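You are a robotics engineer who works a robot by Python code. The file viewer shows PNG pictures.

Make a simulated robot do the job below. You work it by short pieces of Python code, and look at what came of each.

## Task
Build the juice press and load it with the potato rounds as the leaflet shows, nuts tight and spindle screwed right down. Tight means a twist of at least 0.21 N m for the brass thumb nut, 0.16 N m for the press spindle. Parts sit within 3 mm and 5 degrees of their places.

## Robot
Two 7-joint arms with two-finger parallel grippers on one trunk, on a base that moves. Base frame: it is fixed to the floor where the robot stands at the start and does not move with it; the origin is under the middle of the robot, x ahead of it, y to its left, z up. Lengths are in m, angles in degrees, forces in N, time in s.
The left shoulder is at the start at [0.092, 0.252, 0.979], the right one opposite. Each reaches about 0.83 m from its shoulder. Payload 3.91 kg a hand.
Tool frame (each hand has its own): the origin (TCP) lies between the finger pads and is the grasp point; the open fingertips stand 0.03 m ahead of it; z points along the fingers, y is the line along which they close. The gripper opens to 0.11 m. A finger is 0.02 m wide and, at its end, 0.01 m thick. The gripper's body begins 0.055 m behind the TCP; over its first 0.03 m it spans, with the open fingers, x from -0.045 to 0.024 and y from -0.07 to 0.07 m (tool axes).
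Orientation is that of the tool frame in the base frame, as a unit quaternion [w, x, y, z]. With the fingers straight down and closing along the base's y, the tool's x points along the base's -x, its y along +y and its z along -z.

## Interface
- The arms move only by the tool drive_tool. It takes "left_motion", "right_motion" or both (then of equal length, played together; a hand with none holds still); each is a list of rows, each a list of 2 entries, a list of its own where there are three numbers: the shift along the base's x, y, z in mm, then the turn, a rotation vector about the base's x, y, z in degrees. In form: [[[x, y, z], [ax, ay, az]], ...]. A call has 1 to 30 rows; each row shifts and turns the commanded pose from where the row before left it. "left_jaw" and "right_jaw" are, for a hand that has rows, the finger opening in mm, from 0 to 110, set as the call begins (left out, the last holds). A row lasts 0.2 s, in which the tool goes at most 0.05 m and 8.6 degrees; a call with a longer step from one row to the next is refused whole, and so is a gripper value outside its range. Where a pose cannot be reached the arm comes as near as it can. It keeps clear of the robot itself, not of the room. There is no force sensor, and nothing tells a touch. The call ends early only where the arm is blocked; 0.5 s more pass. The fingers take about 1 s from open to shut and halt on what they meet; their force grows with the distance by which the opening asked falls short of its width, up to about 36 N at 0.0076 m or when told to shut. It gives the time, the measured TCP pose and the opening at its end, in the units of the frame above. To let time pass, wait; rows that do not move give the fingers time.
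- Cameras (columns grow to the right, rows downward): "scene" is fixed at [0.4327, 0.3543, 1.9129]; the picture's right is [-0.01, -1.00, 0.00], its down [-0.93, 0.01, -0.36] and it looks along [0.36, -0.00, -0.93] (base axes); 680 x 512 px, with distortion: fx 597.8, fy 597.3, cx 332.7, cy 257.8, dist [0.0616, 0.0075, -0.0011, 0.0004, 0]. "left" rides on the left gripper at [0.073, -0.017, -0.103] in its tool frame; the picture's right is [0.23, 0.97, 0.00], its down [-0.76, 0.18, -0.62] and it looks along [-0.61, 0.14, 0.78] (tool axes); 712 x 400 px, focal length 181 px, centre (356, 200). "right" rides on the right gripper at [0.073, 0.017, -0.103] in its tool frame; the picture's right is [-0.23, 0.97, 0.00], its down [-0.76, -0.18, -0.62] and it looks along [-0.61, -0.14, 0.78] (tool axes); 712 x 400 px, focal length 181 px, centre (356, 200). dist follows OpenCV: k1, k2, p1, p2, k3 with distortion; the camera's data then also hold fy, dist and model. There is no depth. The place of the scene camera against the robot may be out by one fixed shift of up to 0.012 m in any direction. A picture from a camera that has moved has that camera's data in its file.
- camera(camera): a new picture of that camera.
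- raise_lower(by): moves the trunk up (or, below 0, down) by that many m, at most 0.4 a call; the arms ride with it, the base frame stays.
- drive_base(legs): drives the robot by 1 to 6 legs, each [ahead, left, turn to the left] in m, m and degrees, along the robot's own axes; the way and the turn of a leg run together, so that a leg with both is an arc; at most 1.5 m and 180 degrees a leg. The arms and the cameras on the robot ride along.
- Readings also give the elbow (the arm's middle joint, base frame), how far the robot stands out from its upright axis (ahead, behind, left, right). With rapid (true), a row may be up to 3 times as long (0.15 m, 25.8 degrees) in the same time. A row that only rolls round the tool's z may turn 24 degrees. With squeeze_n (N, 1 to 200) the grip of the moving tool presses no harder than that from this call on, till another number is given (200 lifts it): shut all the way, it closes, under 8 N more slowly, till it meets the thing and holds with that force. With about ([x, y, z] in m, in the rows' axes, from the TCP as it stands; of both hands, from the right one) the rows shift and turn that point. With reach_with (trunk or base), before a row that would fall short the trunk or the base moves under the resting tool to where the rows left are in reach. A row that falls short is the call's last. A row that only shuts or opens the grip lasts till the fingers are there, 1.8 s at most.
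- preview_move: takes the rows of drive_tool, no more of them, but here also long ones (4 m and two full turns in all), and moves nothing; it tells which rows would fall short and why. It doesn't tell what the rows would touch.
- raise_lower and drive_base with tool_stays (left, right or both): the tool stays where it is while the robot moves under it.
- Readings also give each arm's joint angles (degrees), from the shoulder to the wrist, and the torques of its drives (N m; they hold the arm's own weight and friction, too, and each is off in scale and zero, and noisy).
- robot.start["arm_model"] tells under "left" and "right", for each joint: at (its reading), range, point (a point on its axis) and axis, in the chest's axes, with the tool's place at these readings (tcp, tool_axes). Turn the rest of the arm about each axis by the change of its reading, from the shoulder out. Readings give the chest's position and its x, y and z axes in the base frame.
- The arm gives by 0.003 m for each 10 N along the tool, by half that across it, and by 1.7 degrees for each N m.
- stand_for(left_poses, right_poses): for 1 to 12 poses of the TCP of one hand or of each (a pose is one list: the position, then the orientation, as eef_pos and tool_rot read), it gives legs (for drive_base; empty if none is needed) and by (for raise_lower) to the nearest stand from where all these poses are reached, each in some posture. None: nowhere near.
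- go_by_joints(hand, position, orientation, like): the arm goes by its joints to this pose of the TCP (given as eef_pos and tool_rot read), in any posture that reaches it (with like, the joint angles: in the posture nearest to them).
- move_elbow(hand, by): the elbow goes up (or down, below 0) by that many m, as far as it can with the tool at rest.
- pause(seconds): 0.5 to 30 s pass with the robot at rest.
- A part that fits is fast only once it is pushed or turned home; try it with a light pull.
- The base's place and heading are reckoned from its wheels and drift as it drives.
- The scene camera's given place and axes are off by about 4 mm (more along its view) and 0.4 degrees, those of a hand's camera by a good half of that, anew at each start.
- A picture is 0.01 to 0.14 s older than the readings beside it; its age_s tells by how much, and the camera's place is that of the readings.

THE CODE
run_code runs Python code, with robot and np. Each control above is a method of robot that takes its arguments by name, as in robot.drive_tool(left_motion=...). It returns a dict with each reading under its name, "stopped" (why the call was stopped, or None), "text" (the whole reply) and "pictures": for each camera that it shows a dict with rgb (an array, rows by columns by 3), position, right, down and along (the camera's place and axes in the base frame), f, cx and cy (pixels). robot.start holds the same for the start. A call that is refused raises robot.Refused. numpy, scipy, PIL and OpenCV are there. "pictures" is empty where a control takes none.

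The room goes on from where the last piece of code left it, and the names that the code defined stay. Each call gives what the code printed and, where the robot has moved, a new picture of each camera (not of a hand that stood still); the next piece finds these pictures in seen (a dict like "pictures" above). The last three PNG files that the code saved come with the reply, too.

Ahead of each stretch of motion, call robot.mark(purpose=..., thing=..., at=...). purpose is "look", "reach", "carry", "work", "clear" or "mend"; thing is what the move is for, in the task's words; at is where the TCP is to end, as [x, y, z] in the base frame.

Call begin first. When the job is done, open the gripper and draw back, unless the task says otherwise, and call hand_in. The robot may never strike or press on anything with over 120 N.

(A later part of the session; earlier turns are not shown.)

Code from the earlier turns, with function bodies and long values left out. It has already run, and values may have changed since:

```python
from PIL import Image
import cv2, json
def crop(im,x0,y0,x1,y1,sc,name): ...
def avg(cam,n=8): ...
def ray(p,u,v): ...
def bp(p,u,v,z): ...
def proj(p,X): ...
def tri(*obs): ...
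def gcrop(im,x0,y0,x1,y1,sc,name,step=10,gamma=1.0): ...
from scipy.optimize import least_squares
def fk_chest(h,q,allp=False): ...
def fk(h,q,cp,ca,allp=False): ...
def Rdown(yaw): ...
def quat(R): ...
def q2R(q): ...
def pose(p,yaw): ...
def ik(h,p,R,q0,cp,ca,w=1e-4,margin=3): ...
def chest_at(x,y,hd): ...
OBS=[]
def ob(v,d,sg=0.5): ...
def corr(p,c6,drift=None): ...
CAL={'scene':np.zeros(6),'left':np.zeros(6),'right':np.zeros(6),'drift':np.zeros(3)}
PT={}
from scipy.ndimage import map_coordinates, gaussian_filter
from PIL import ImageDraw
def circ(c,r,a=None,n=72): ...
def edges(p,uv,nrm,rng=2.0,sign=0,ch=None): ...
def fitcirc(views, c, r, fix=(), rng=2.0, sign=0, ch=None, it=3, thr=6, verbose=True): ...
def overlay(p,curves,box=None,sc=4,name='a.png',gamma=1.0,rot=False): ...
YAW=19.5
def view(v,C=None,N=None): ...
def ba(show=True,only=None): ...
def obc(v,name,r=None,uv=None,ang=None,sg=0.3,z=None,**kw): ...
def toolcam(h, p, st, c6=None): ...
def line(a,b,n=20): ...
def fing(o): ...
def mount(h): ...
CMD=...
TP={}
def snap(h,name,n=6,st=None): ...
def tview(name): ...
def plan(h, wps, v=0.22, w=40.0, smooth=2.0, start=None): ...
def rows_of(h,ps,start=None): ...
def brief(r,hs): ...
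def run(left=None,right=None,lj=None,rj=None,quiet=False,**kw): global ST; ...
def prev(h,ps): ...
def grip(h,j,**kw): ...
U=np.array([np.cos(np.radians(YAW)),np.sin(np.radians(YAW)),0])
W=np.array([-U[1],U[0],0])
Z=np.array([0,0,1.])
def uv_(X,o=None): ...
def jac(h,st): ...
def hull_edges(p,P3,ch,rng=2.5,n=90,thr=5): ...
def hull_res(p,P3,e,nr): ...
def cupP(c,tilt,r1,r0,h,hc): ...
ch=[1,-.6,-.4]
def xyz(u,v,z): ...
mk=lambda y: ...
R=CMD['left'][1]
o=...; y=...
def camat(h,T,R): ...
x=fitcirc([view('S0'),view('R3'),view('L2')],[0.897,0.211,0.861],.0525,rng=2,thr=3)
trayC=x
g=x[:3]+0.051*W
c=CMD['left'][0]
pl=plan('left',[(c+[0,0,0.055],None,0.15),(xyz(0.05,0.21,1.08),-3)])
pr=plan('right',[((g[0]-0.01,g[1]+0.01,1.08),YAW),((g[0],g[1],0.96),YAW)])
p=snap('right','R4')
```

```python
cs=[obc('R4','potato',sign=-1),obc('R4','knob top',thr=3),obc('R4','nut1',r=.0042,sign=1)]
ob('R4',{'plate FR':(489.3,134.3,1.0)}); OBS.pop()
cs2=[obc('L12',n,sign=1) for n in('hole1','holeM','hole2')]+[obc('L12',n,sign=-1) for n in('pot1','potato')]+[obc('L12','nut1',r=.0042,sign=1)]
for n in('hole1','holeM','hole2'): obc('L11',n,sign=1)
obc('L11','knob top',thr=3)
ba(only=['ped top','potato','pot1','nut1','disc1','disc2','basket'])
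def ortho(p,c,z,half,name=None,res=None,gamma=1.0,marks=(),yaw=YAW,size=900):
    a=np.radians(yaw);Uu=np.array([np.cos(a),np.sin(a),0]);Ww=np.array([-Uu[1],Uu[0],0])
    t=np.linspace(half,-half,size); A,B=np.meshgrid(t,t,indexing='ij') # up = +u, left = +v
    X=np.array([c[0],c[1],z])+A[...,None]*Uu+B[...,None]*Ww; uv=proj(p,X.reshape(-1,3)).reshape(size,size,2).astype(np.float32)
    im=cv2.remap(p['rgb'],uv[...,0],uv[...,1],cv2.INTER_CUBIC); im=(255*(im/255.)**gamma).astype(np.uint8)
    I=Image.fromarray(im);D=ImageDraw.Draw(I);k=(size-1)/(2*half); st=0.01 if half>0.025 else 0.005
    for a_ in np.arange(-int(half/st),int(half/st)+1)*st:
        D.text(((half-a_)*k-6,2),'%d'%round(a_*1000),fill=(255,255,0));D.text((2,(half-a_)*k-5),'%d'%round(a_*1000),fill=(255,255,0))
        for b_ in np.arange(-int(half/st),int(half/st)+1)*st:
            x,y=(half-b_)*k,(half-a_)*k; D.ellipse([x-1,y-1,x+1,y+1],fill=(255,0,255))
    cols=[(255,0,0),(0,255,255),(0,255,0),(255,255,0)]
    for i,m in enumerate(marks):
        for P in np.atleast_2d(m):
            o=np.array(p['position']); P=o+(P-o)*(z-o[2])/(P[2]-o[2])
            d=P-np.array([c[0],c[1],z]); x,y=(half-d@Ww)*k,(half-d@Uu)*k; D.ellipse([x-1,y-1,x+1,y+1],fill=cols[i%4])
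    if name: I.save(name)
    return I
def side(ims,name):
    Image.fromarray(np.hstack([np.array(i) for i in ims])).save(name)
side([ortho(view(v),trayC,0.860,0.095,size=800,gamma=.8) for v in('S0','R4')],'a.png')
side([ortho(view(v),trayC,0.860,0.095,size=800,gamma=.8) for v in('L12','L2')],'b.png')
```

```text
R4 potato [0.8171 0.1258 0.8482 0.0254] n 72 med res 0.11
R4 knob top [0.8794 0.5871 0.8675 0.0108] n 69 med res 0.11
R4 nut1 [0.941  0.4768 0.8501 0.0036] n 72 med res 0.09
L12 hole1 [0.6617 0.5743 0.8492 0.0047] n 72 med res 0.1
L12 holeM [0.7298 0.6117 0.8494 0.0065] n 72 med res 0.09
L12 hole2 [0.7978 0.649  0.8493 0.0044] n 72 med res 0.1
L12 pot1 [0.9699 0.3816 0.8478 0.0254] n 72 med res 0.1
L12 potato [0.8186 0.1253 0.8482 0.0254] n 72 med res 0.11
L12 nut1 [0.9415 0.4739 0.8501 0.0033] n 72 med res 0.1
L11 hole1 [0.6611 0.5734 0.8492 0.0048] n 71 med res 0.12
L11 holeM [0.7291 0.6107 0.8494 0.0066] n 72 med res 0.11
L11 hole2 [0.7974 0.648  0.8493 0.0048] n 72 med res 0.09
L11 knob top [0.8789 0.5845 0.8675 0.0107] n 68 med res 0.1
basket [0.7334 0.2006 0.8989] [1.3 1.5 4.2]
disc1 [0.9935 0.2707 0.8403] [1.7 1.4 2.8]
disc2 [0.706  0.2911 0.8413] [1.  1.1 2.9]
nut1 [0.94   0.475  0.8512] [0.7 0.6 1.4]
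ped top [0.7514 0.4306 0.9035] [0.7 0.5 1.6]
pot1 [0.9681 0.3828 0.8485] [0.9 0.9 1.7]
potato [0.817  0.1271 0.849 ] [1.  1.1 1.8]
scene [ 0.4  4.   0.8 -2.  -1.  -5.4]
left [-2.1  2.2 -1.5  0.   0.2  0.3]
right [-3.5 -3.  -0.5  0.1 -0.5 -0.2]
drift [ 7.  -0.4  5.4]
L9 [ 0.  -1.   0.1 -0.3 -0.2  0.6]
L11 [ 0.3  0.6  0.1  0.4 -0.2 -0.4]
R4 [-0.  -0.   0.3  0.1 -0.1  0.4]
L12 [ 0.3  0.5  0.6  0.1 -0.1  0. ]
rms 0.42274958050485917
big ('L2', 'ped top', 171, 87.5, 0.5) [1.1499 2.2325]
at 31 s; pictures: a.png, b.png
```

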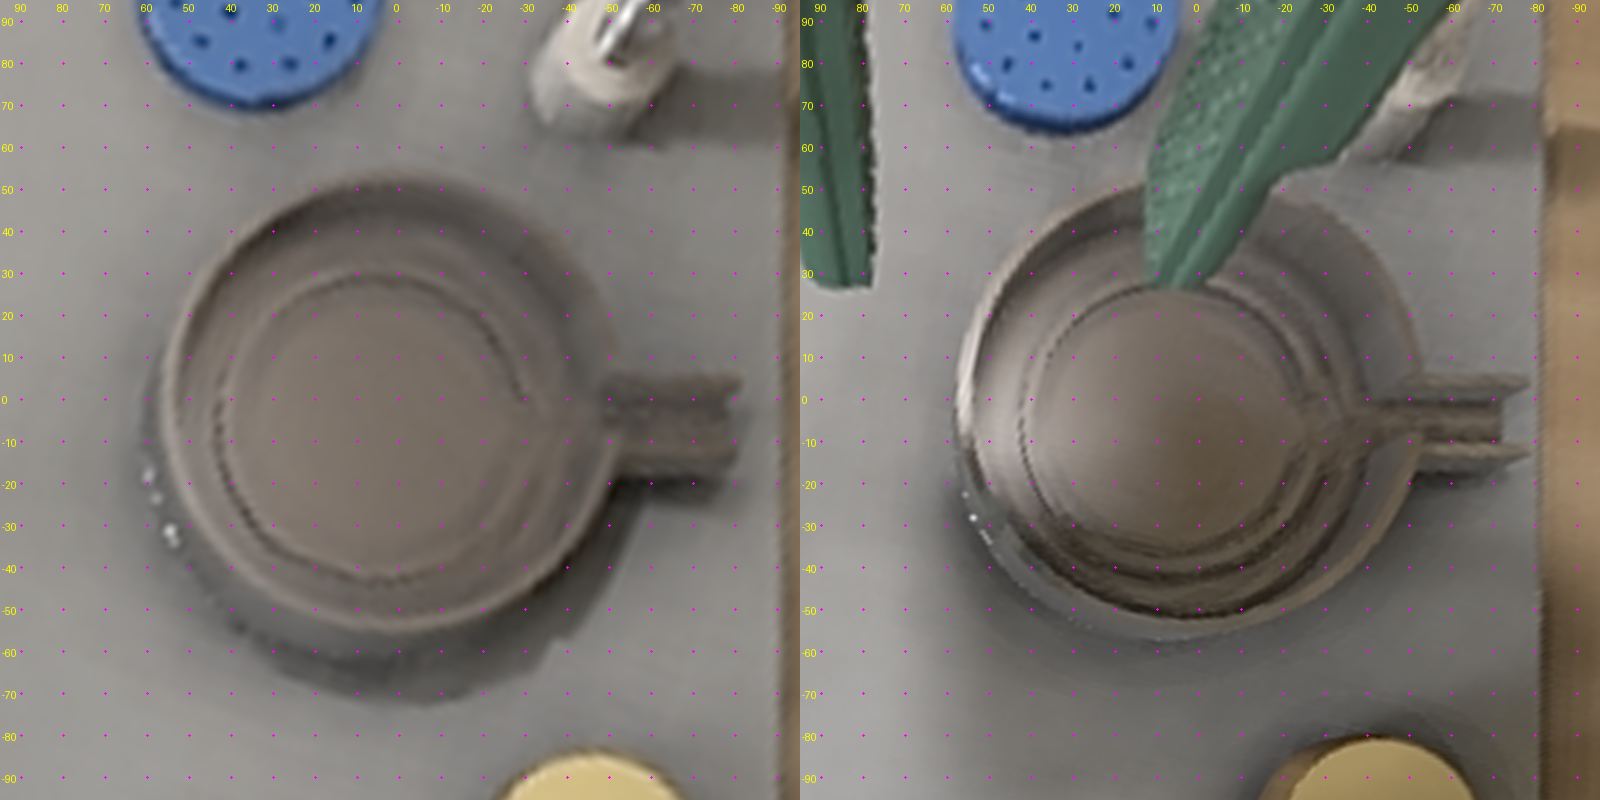

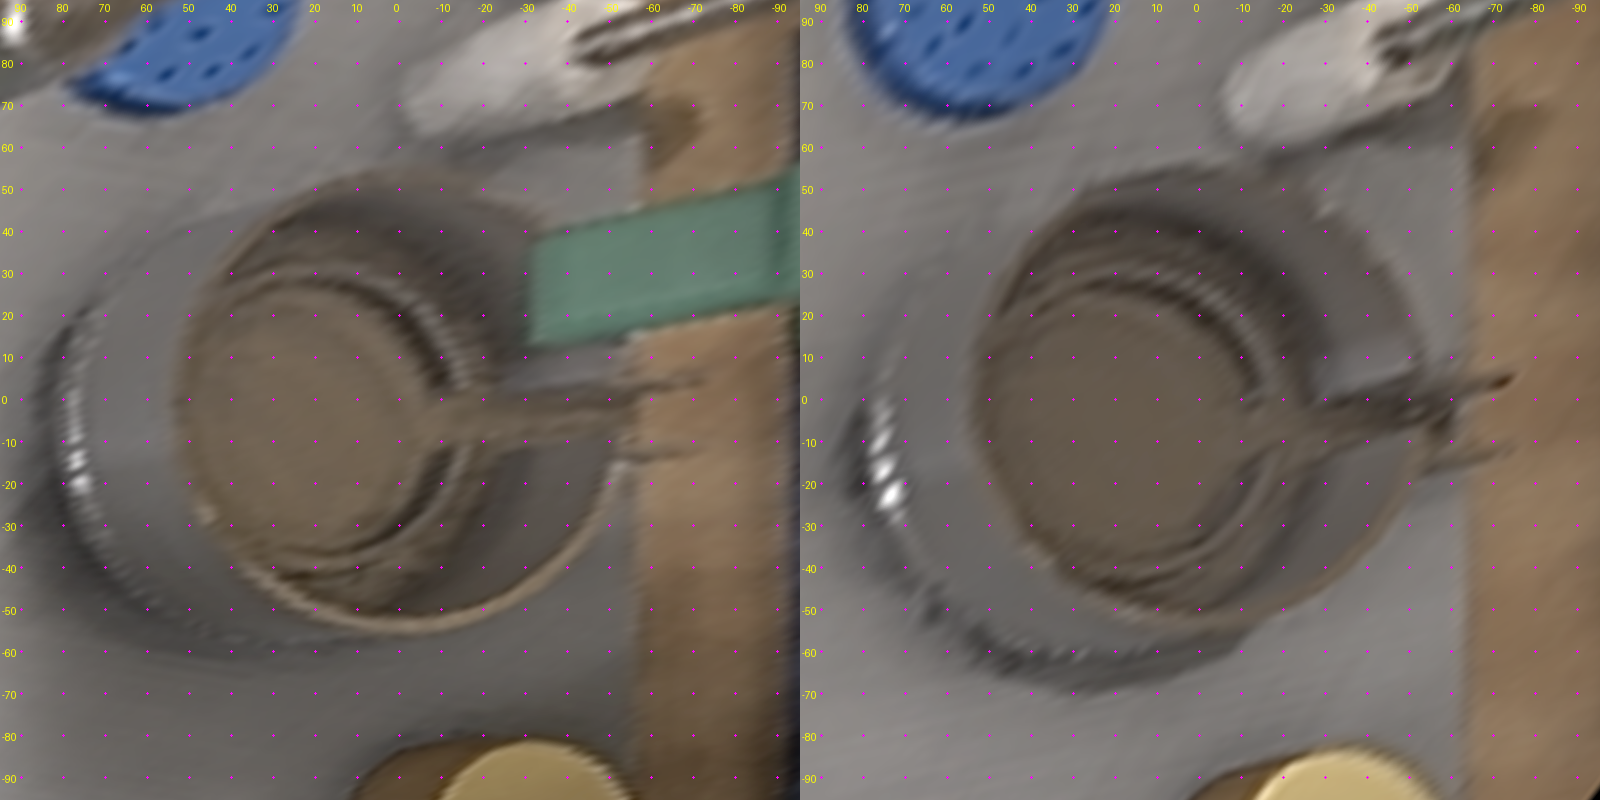

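```python
def o2p(v,c,z,u_,v_): return proj(view(v),np.array([c[0],c[1],z])+u_*1e-3*U+v_*1e-3*W)
tips=[]
for A in ({'S0':(4,-81),'R4':(4,-78),'L12':(5,-73),'L2':(5,-75.5)},{'S0':(-13,-80),'R4':(-12.3,-78.3),'L12':(-12.3,-72),'L2':(-11.5,-75)}):
    X,e=tri(*[(view(v),*o2p(v,trayC,0.86,*a)) for v,a in A.items()]); print(X,e); tips.append(X)
def ridge(views,c,r,fix=(),rng=2.0,pol=1,it=3,thr=2):
    x=np.r_[c,r].astype(float); fr=[i for i in range(4) if 'xyzr'[i] not in fix]
    vs=[v if isinstance(v,tuple) else (v,np.arange(0,360,4.)) for v in views]
    for k in range(it):
        D=[]
        for p,a in vs:
            a=np.array(a,float); uv=proj(p,circ(x[:3],x[3],a)); tg=proj(p,circ(x[:3],x[3],a+.5))-uv
            n=np.stack([tg[:,1],-tg[:,0]],-1); n/=np.linalg.norm(n,axis=1)[:,None]
            t=np.arange(-rng-1.5,rng+1.51,.1); P=uv[:,None]+t[None,:,None]*n[:,None]
            g=p['rgb'].astype(float)@np.array([1.5,0,-1.]) if pol==2 else p['rgb'].astype(float).mean(-1)*pol
            I=map_coordinates(g,[P[...,1],P[...,0]],order=3,mode='nearest'); G=I[:,15:-15]-np.maximum(I[:,:-30],I[:,30:]); kk=G.argmax(1); m=(G.max(1)>thr)&(kk>0)&(kk<G.shape[1]-1)
            D.append((p,a[m],(uv+t[15:-15][kk][:,None]*n)[m],n[m]))
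        def f(y):
            z=x.copy(); z[fr]=y
            return np.concatenate([((np.atleast_2d(proj(p,circ(z[:3],z[3],a)))-e)*n).sum(1) for p,a,e,n in D if len(a)])
        o=least_squares(f,x[fr],loss='cauchy',f_scale=0.3,x_scale=0.001); x[fr]=o.x
    print(x,[len(d[1]) for d in D],np.median(abs(o.fun)).round(2)); return x
trayC=ridge([view(v) for v in('S0','R4','L12','L2','R3')],[0.901,0.21,0.8595],.0535,pol=2)
m=(tips[0]+tips[1])/2; d=m-trayC[:3]; print('spout dir',np.degrees(np.arctan2(d[1],d[0])),np.hypot(*d[:2]))
a=bp(view('R4'),*o2p('R4',[0.9011,0.2089],0.86,-4.15,-78.1),m[2]); d=a-trayC[:3]; print('R4 only',np.degrees(np.arctan2(d[1],d[0])))
side([ortho(view(v),trayC,trayC[2],0.095,size=800,gamma=.8,marks=[circ(trayC[:3],trayC[3]),np.array(tips)]) for v in('L12','R4')],'a.png')
```

```text
[0.935  0.1331 0.8542] [0.0005, 0.0005, 0.0001, 0.0008]
[0.9186 0.1281 0.8545] [0.0005, 0.0003, 0.0005, 0.0011]
[0.9011 0.2108 0.8616 0.0542] [82, 74, 64, 79, 73] 0.38
spout dir -72.25244650172348 0.08419473636454505
R4 only -72.42242259210018
at 31 s; pictures: a.png
```

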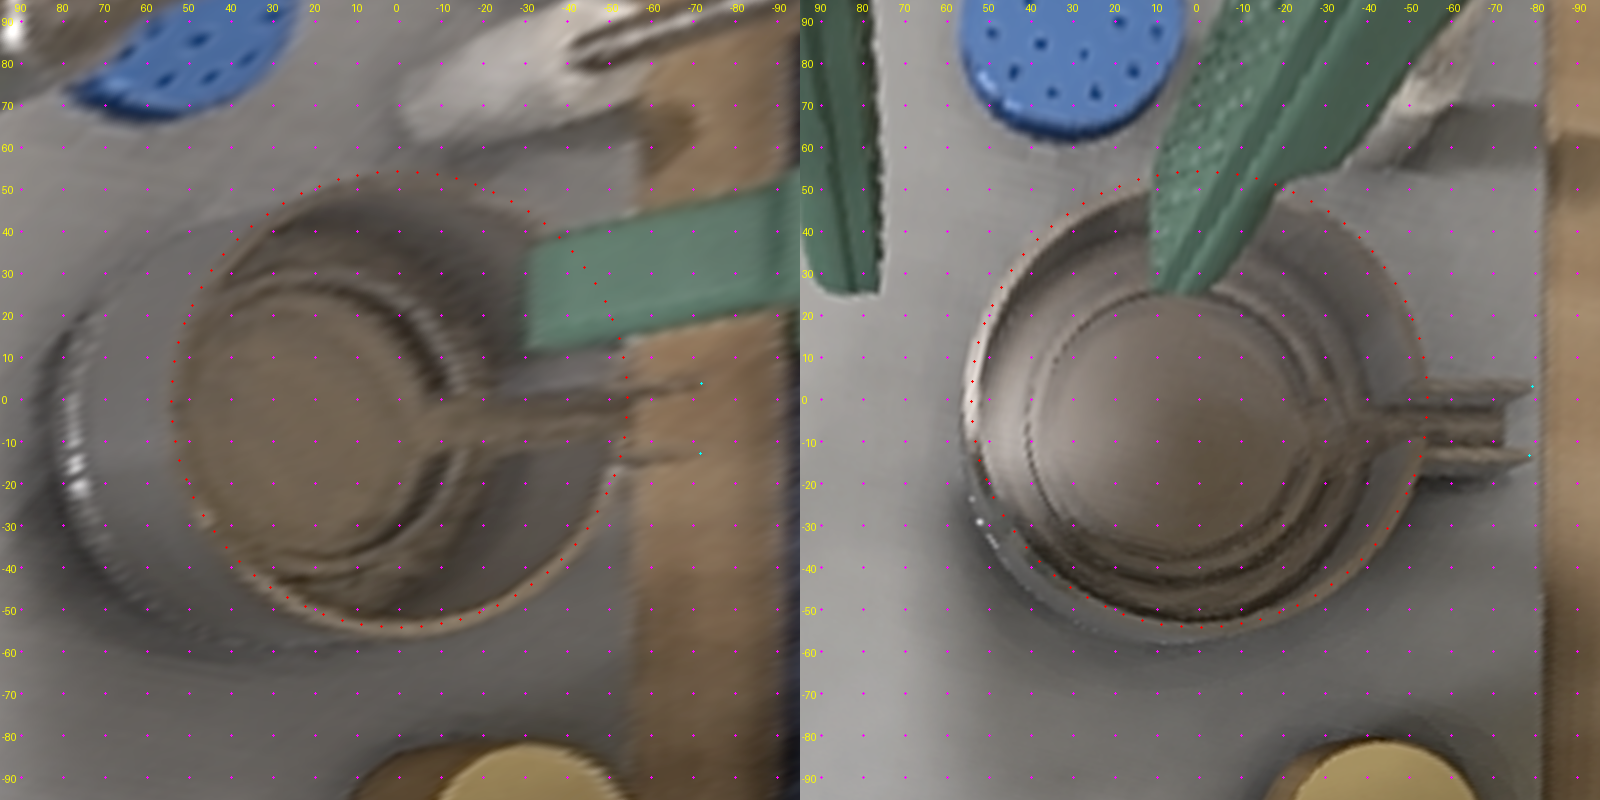

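```python
tc=np.array([0.9003,0.2105,0.860]); ya=18.7; d=np.array([-np.sin(np.radians(ya)),np.cos(np.radians(ya)),0])
g=tc+0.0535*d; g[2]=0.8775
ps=plan('right',[((g[0]+.0005,g[1]-.0007,0.91),ya,0.15),(g+[.0005,-.0007,0],None,0.08)])
run(right=ps,rj=24)
p=snap('right','R5'); q=snap('left','L13')
side([ortho(view(v),tc,0.860,0.095,size=900,gamma=.8,marks=[circ(tc,.052),circ(tc,.055),np.array(tips)]) for v in('L13','R5')],'a.png')
```

```text
t 32.4 stopped None
  right [0.8835, 0.2607, 0.8766] open 0.0242 q [112.5, 42.1, -109.1, 104.0, -95.0, 71.6, -116.4] tau [19.0, 0.73, 7.75, -1.66, -0.11, -0.07, 0.03]
R5 TCP [0.8838 0.2606 0.8768] cam-cmd [ 0.4 -0.  -0.6] eef-cmd [-0.1  0.2 -0.9] rot-cmd [-0.18 -0.12 -0.23] open 0.0242
L13 TCP [0.7286 0.6464 1.0797] cam-cmd [ 0.5  1.1 -1. ] eef-cmd [-0.9 -0.2  0.4] rot-cmd [-0.03 -0.08  0.03] open 0.0515
at 32 s; pictures: scene, right, a.png
```

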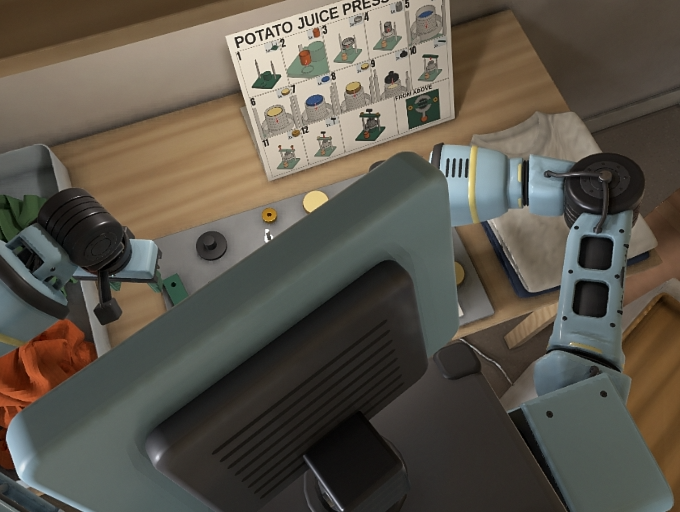

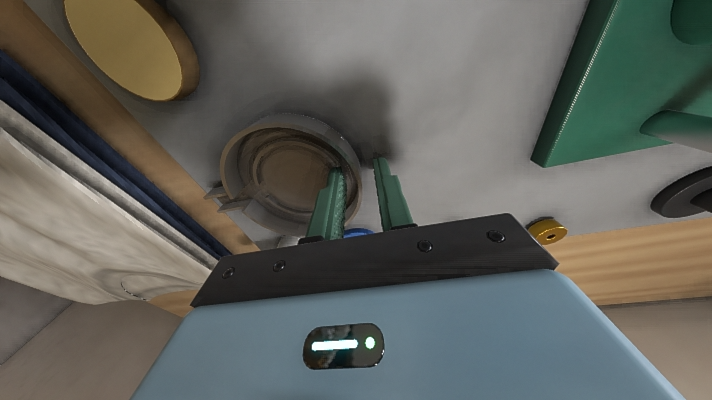

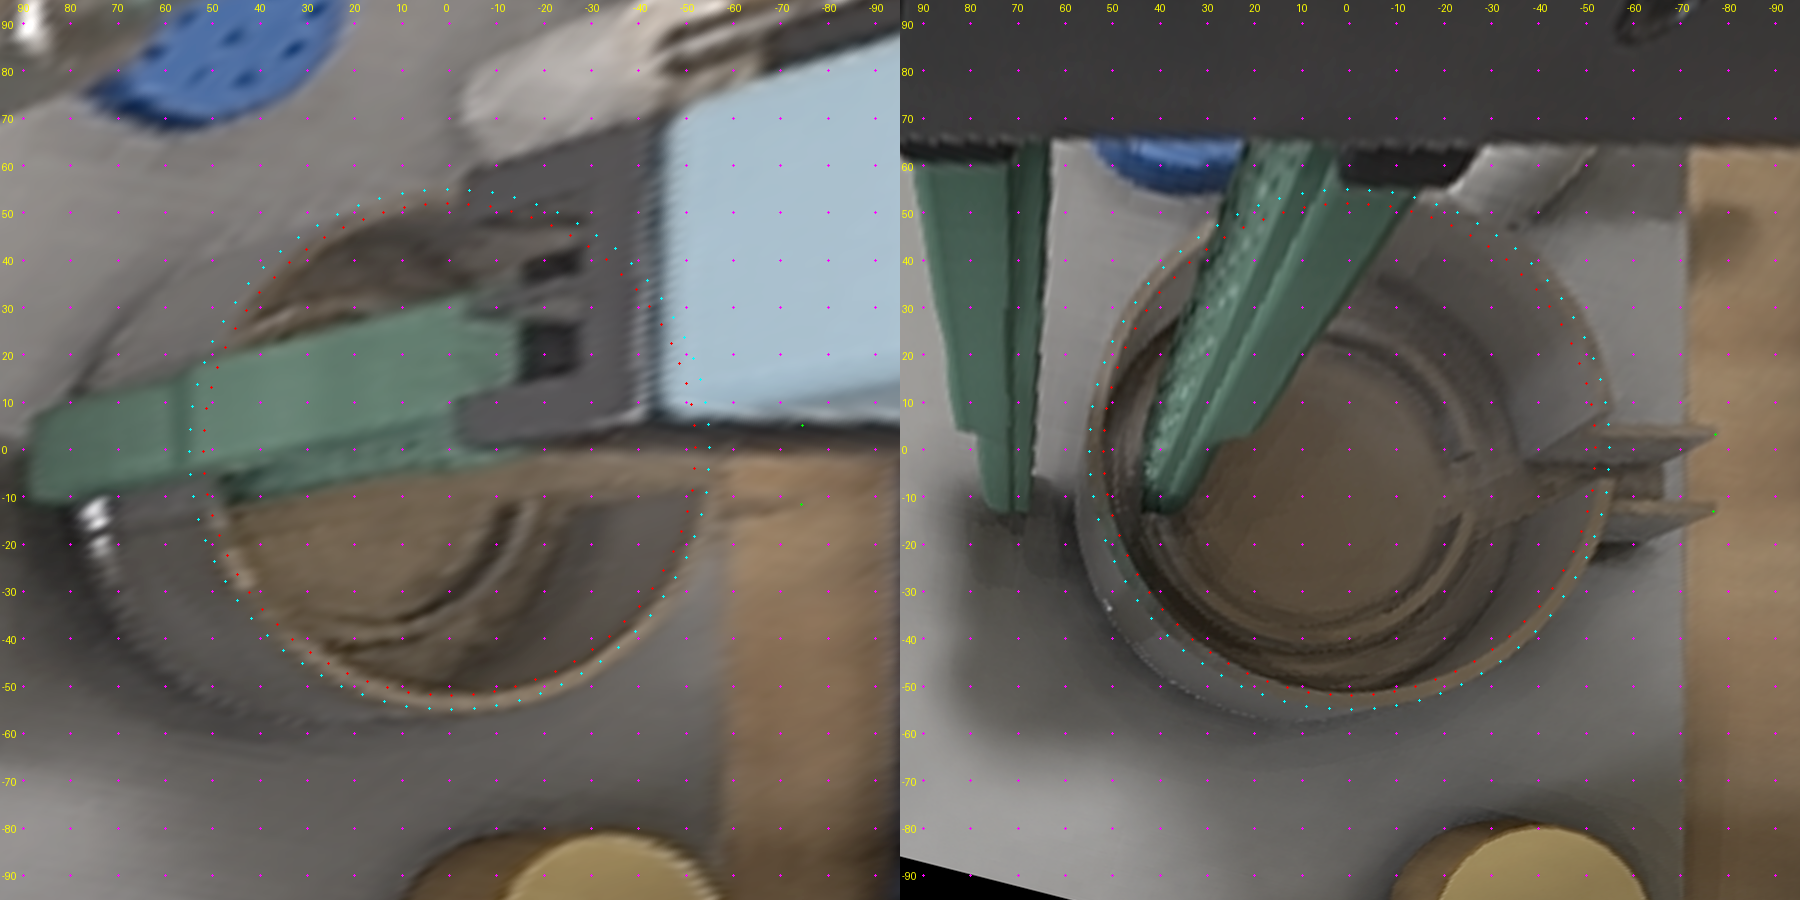

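```python
grip('right',0,squeeze_n=200)
snap('right','R6')
P0=PT['ped top']*[1,1,0]
robot.mark(purpose='carry',thing='juice tray',at=list(map(float,xyz(0,-0.0535,0.944))))
def tray_tcp(c,yw,z): return np.array([c[0]-0.0535*np.sin(np.radians(yw)),c[1]+0.0535*np.cos(np.radians(yw)),z])
c=CMD['right'][0]; wps=[((c[0],c[1],0.925),ya,0.12)]
A=tc.copy(); B=xyz(0,-0.165,0)
for t in np.linspace(0,1,13)[1:]:
    yw=ya+(-160.5-ya)*t; zz=0.925+0.05*min(1,t*4); s_=max(0,(t-0.12)/0.88)
    wps.append((tray_tcp(A+(B-A)*s_,yw,zz),yw))
wps+=[(tray_tcp(xyz(0,-0.02,0),-160.5,0.968),-160.5,0.13),(tray_tcp(xyz(0,0,0),-160.5,0.957),-160.5,0.07)]
ps=plan('right',wps,w=40); print(len(ps))
r=robot.preview_move(right_motion=rows_of('right',ps[1::2]+[ps[-1]])); print(r['text'])
```

```text
t 33.4 stopped None
  right [0.8834, 0.2604, 0.8765] open 0.0036 q [112.5, 42.1, -109.1, 104.0, -95.0, 71.6, -116.3] tau [19.51, 0.16, 7.97, -1.94, -0.07, -0.19, -0.07]
R6 TCP [0.8837 0.2603 0.8767] cam-cmd [ 0.4 -0.3 -0.6] eef-cmd [-0.2 -0.1 -1. ] rot-cmd [-0.15 -0.15 -0.33] open 0.0036
34
every row is in reach
at 33 s; pictures: scene, right
```

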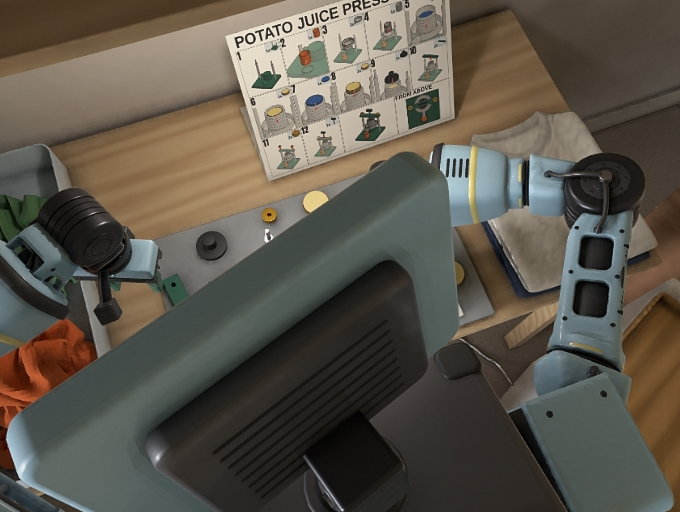

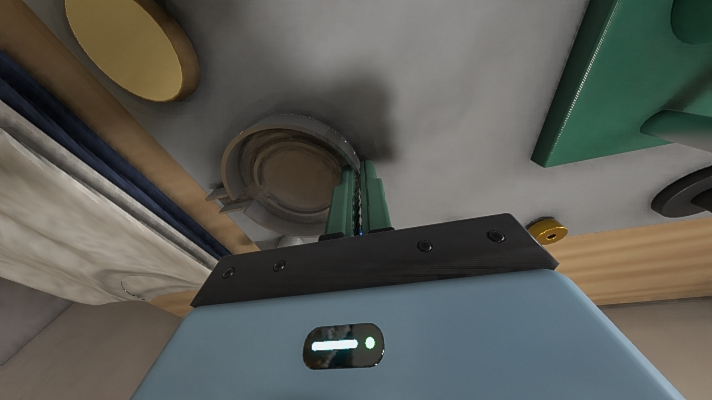

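```python
ps=plan('right',wps[:-2],w=40); print(len(ps))
run(right=ps)
p=snap('right','R7'); q=snap('left','L14')
def inhand(name,T0R0,X):  # carry world points X rigidly from pose T0R0 to the pose of picture name
    T0,R0_=T0R0; T,R=TP[name]; return (np.array(X)-T0)@R0_@R.T+T
tc6=np.array([0.9003,0.2105,0.861])
c7=inhand('R7',TP['R6'],tc6); t7=inhand('R7',TP['R6'],tips)
side([ortho(view('R6'),tc6,tc6[2],0.095,size=900,gamma=.8,marks=[circ(tc6,.052),circ(tc6,.055),np.array(tips)]),ortho(view('R7'),c7,c7[2],0.095,size=900,gamma=.8,yaw=YAW-180,marks=[circ(c7,.052),circ(c7,.055),t7])],'a.png')
overlay(view('L14'),[circ(c7,.0535),circ(c7-[0,0,.028],.04),t7],sc=None,name='b.png')
```

```text
27
t 39.4 stopped None
  right [0.8231, 0.2247, 0.9737] open 0.0036 q [126.8, 51.8, -109.4, 122.7, -86.6, 78.4, 68.9] tau [18.44, -1.37, 8.82, -2.84, 0.03, -0.27, -0.04]
R7 TCP [0.8236 0.2244 0.9739] cam-cmd [-0.3 -0.6 -0.8] eef-cmd [-1.2  0.1 -1.3] rot-cmd [0.06 0.22 0.15] open 0.0036
L14 TCP [0.7292 0.6466 1.0801] cam-cmd [ 1.3  1.3 -0.4] eef-cmd [-0.5 -0.1  0.5] rot-cmd [0.01 0.06 0.05] open 0.0508
at 39 s; pictures: scene, right, a.png, b.png
```

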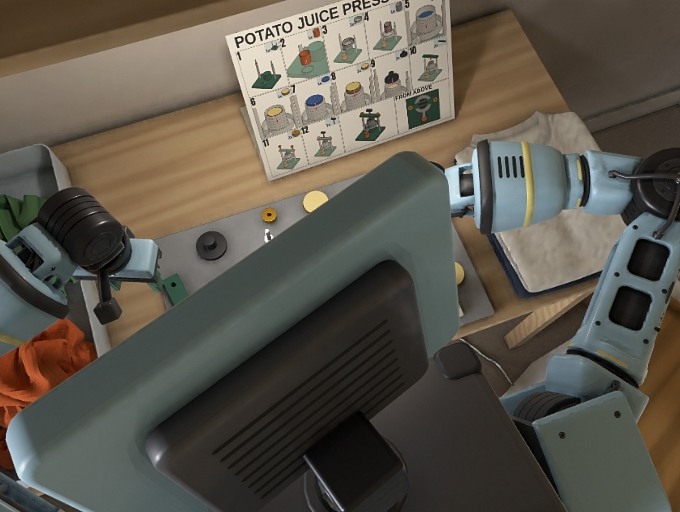

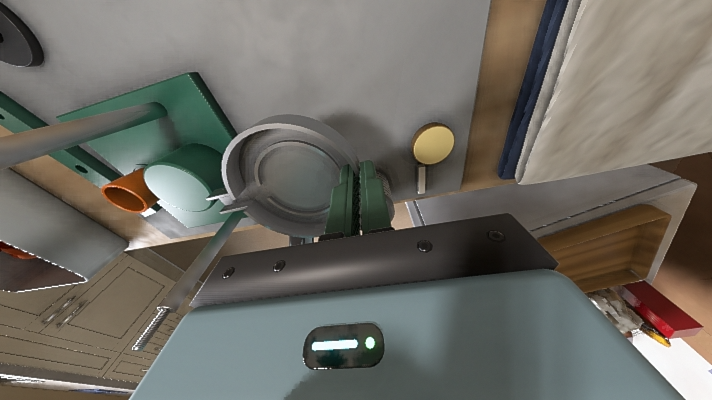

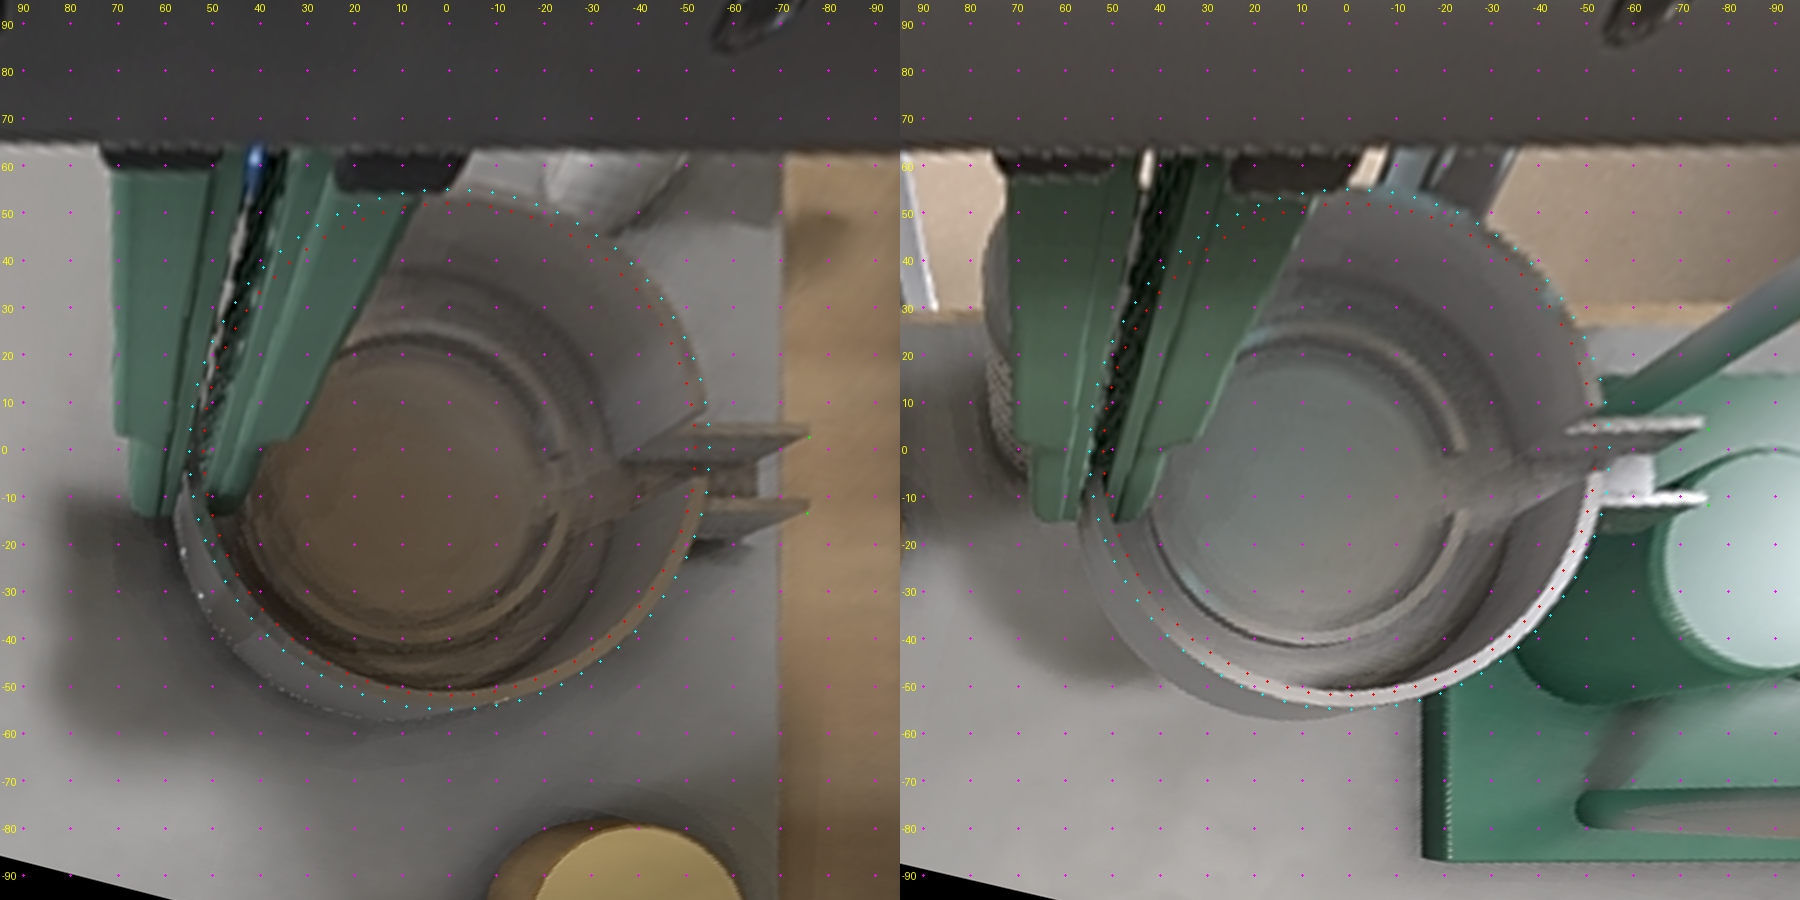

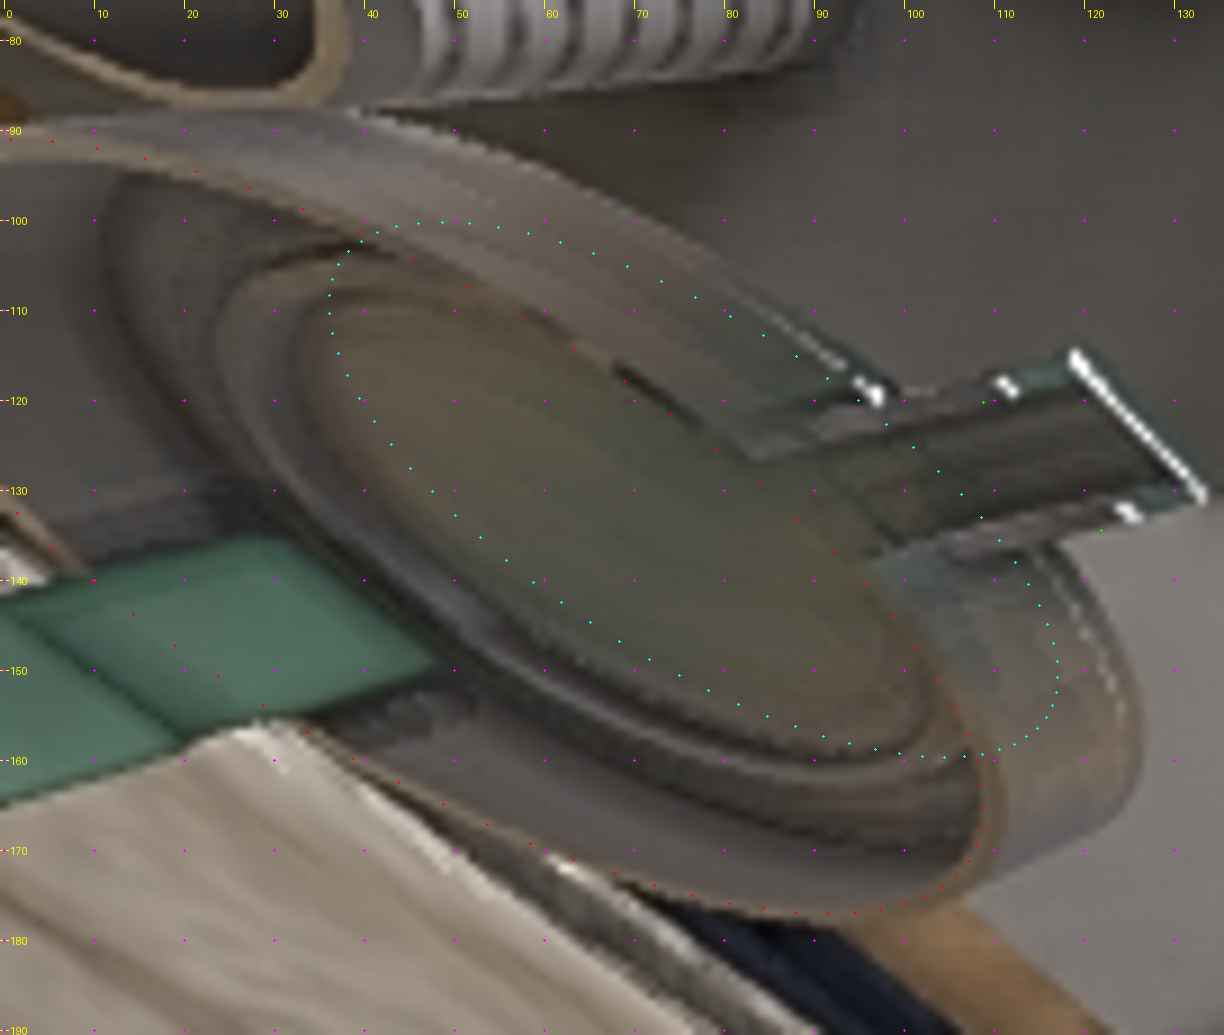

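```python
cs=[obc('R7','potato',sign=-1),obc('R7','ped top',sign=-1,ang=np.arange(20,230,4.),fix='z',thr=4),obc('R7','hole1',sign=1)]
overlay(view('R7'),cs+[np.array([PT[k] for k in PT if k.startswith('p') or k.startswith('mat')])],box=[40,50,300,360],sc=4,name='c.png')
ba(only=['ped top','potato','postN sh','postF sh'])
P0=PT['ped top']*[1,1,0]
p=view('R7');q=view('L14'); c7=inhand('R7',TP['R6'],tc6)
x=fitcirc([(p,np.arange(-50,100,3.))],c7,.0545,fix='r',sign=-1,rng=1.5); print(uv_(x[:3]),uv_(c7),uv_(TP['R7'][0]))
x=fitcirc([(p,np.arange(-50,100,3.))],c7,.051,fix='r',sign=1,rng=1.5); print(uv_(x[:3]))
side([ortho(q,c7,c7[2],0.095,size=900,gamma=.8,marks=[circ(c7,.051),circ(c7,.0545)]),ortho(p,c7,c7[2],0.095,size=900,gamma=.8,marks=[circ(c7,.051),circ(c7,.0545)])],'a.png')
```

```text
R7 potato [0.8174 0.1238 0.849  0.0253] n 72 med res 0.1
R7 ped top [0.7506 0.4284 0.9035 0.0332] n 47 med res 0.16
R7 hole1 [0.66   0.573  0.8495 0.0058] n 22 med res 0.14
ped top [0.7513 0.43   0.9033] [0.4 0.4 1.4]
postF sh [0.8246 0.4561 1.004 ] [0.8 0.6 1.6]
postN sh [0.6784 0.4043 1.0042] [0.5 0.6 1.4]
potato [0.817  0.1256 0.8481] [0.6 0.8 1.6]
scene [ 0.3  4.1  1.1 -1.5 -1.6 -6.7]
left [-2.2  2.1 -0.6 -0.3  0.2  0.2]
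right [-3.5 -2.4  0.6 -1.4 -0.7 -0.2]
drift [ 6.2 -0.4  4.8]
L11 [ 0.1  0.6  0.2  0.5 -0.1 -0.2]
R4 [-0.   0.3  0.1  0.2 -0.2  0.5]
L12 [ 0.3  0.6  0.5  0.1 -0.1  0. ]
R7 [ 0.2 -0.4  0.2 -0.6 -0.2  0.2]
rms 0.4302898634215521
big ('L2', 'ped top', 171, 87.5, 0.5) [1.0129 2.2034]
[0.8061 0.2746 0.9585 0.0545] n 44 med res 0.1
[-0.0002 -0.1648  0.9585] [-0.0007 -0.1655  0.9582] [-0.0005 -0.218   0.9739]
[0.8069 0.2741 0.9596 0.051 ] n 50 med res 0.1
[ 0.0003 -0.1656  0.9596]
at 39 s; pictures: c.png, a.png
```

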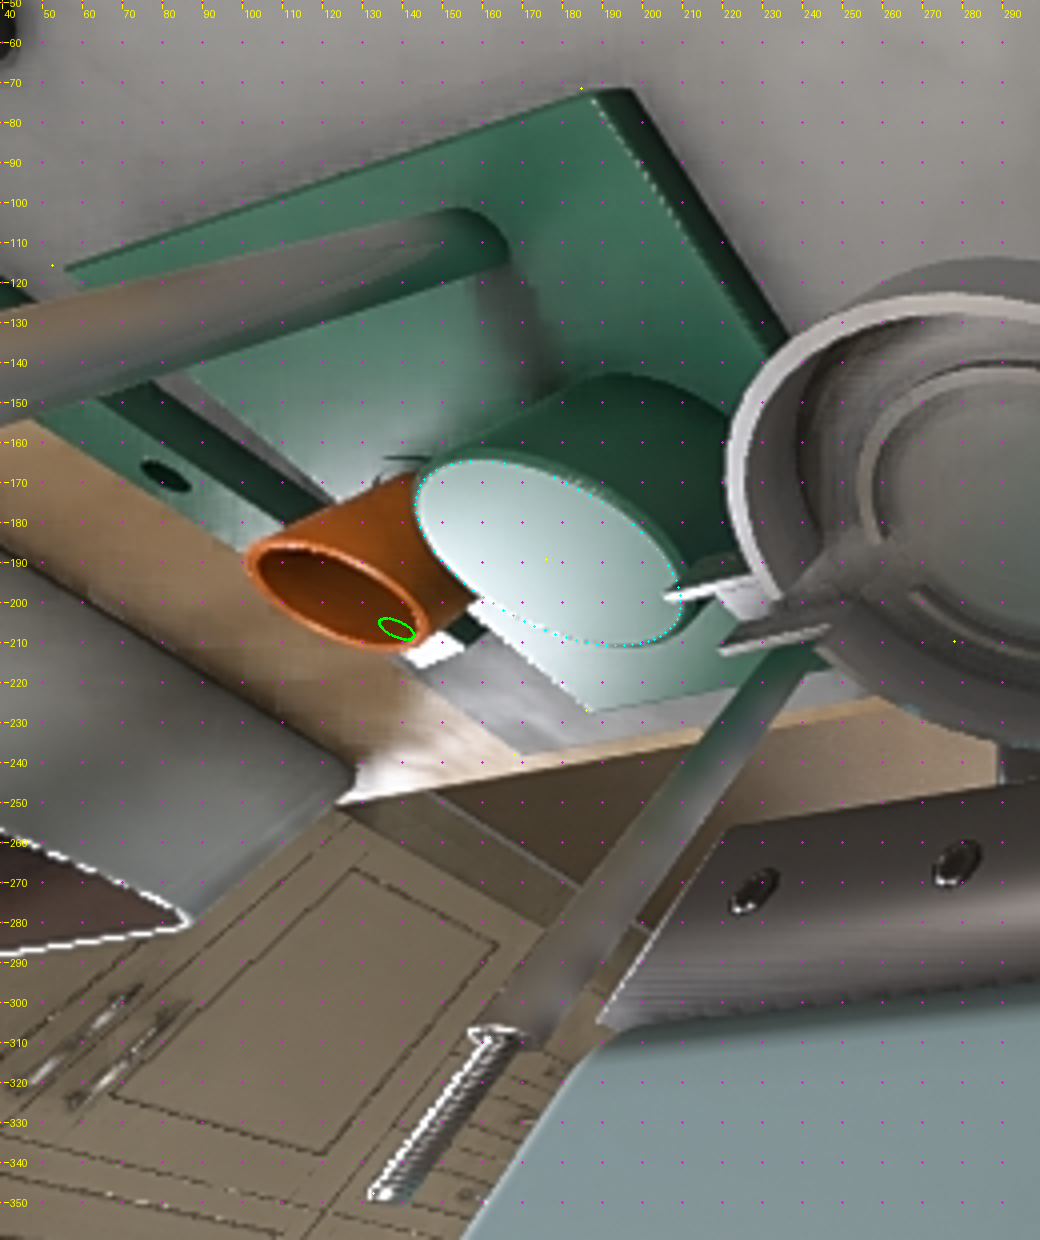

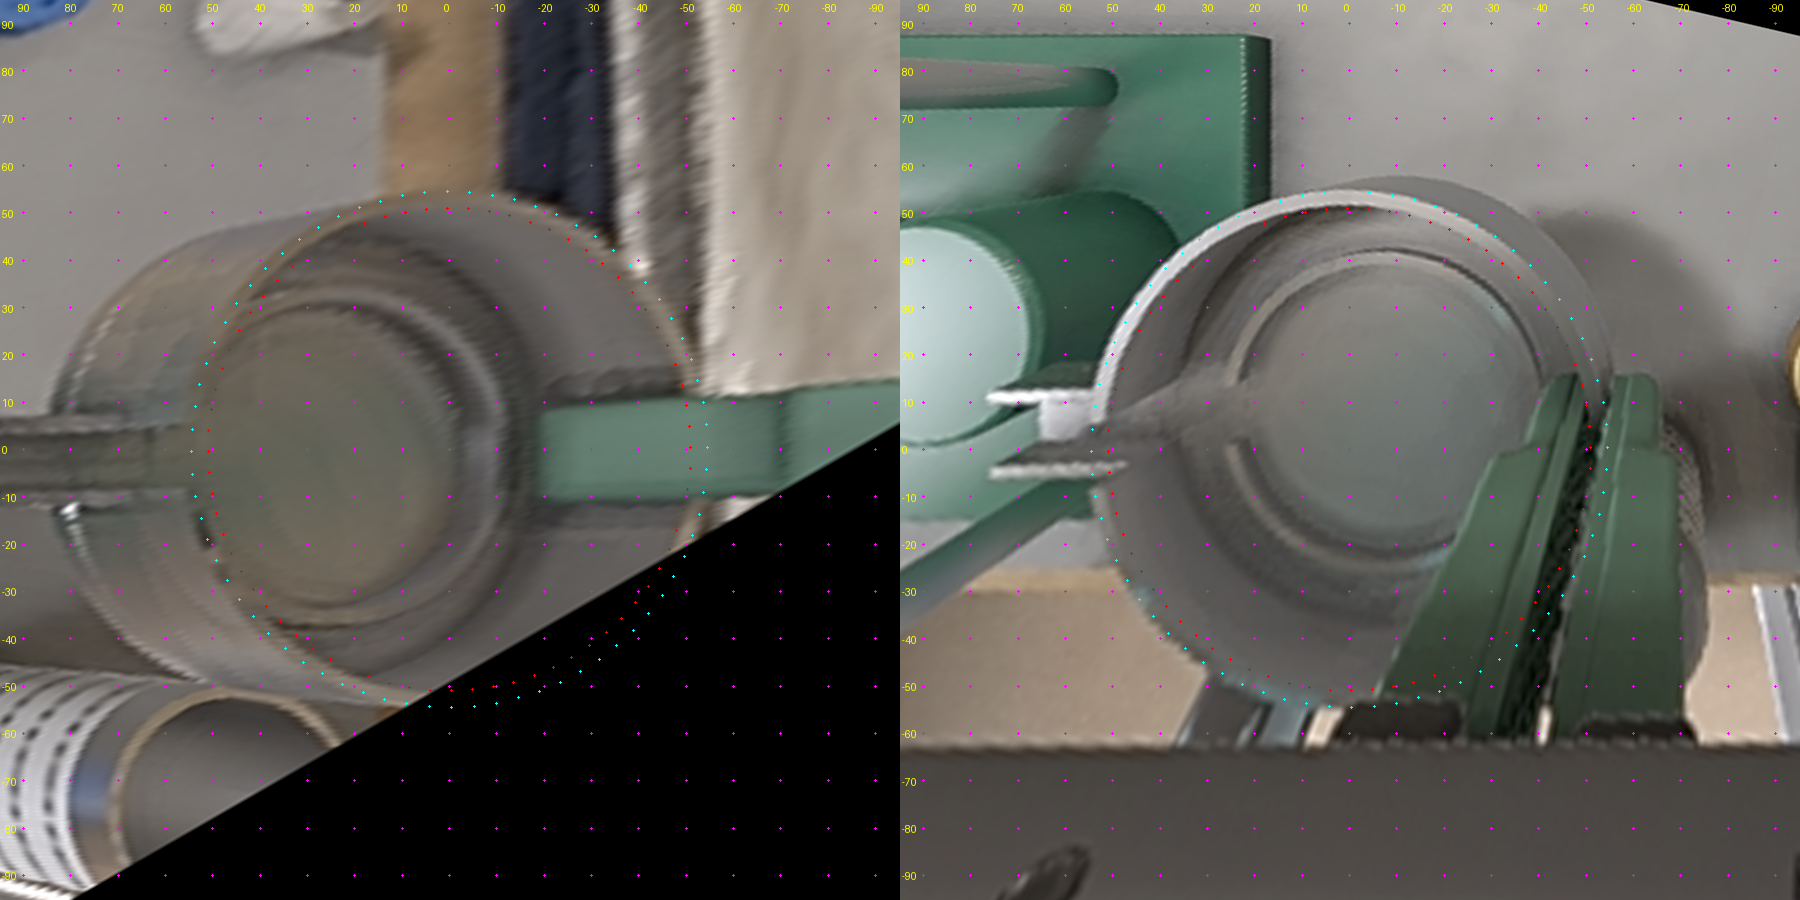

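```python
OBS[:]=[o for o in OBS if not (o[0]=='R7' and o[1]=='hole1') and not (o[0]=='L2' and o[1]=='ped top')]
ba(only=['ped top']); P0=PT['ped top']*[1,1,0]
ps=plan('right',[(xyz(0,-0.07,0.970),None,0.16),(xyz(0,-0.053,0.957),None,0.06)])
run(right=ps)
p=snap('right','R8'); q=snap('left','L15')
c8=inhand('R8',TP['R6'],tc6)
x=fitcirc([(p,np.arange(-50,100,3.))],c8,.0545,fix='r',sign=-1,rng=1.5); print(uv_(x[:3]),uv_(c8),uv_(TP['R8'][0]))
side([ortho(q,c8,c8[2],0.095,size=900,gamma=.8,marks=[circ(c8,.051),circ(c8,.0545)]),ortho(p,c8,c8[2],0.095,size=900,gamma=.8,marks=[circ(c8,.051),circ(c8,.0545)])],'a.png')
overlay(q,[circ(c8,.0535),circ(xyz(0,0,.849),.0357),circ(xyz(0,0,.9033),.033),circ(xyz(0,0.0925,.896),.0203)],sc=None,name='b.png')
```

```text
ped top [0.7513 0.4302 0.9033] [0.5 0.4 1.4]
scene [ 0.3  4.4  1.3 -1.7 -1.6 -6.6]
left [-2.   1.9 -0.9 -0.3  0.2  0.3]
right [-3.6 -3.   0.6 -1.2 -0.7 -0.3]
drift [ 6.3 -0.3  5. ]
L11 [ 0.1  0.6  0.2  0.5 -0.1 -0.2]
R4 [-0.   0.3 -0.1  0.2 -0.2  0.5]
L12 [ 0.3  0.5  0.6  0.1 -0.1  0. ]
R7 [ 0.1 -0.9  0.4 -0.5 -0.2  0.2]
rms 0.4008595004297881
t 41.4 stopped None
  right [0.7688, 0.3788, 0.9568] open 0.0036 q [123.9, 23.1, -106.7, 112.6, -85.0, 74.7, 87.1] tau [20.39, 0.66, 9.11, -3.16, -0.17, -0.36, 0.03]
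R8 TCP [0.7688 0.3793 0.9563] cam-cmd [-0.3 -0.5 -1.2] eef-cmd [-0.2 -1.4 -0.2] rot-cmd [0.07 0.16 0.12] open 0.0036
L15 TCP [0.7292 0.6467 1.08  ] cam-cmd [ 1.3  1.4 -0.5] eef-cmd [-0.5  0.   0.4] rot-cmd [0.01 0.07 0.05] open 0.0508
[0.7515 0.4286 0.9414 0.0545] n 49 med res 0.1
[-0.0004 -0.0015  0.9414] [-0.0007 -0.0013  0.9406] [-0.0006 -0.0538  0.9563]
at 41 s; pictures: scene, right, a.png, b.png
```

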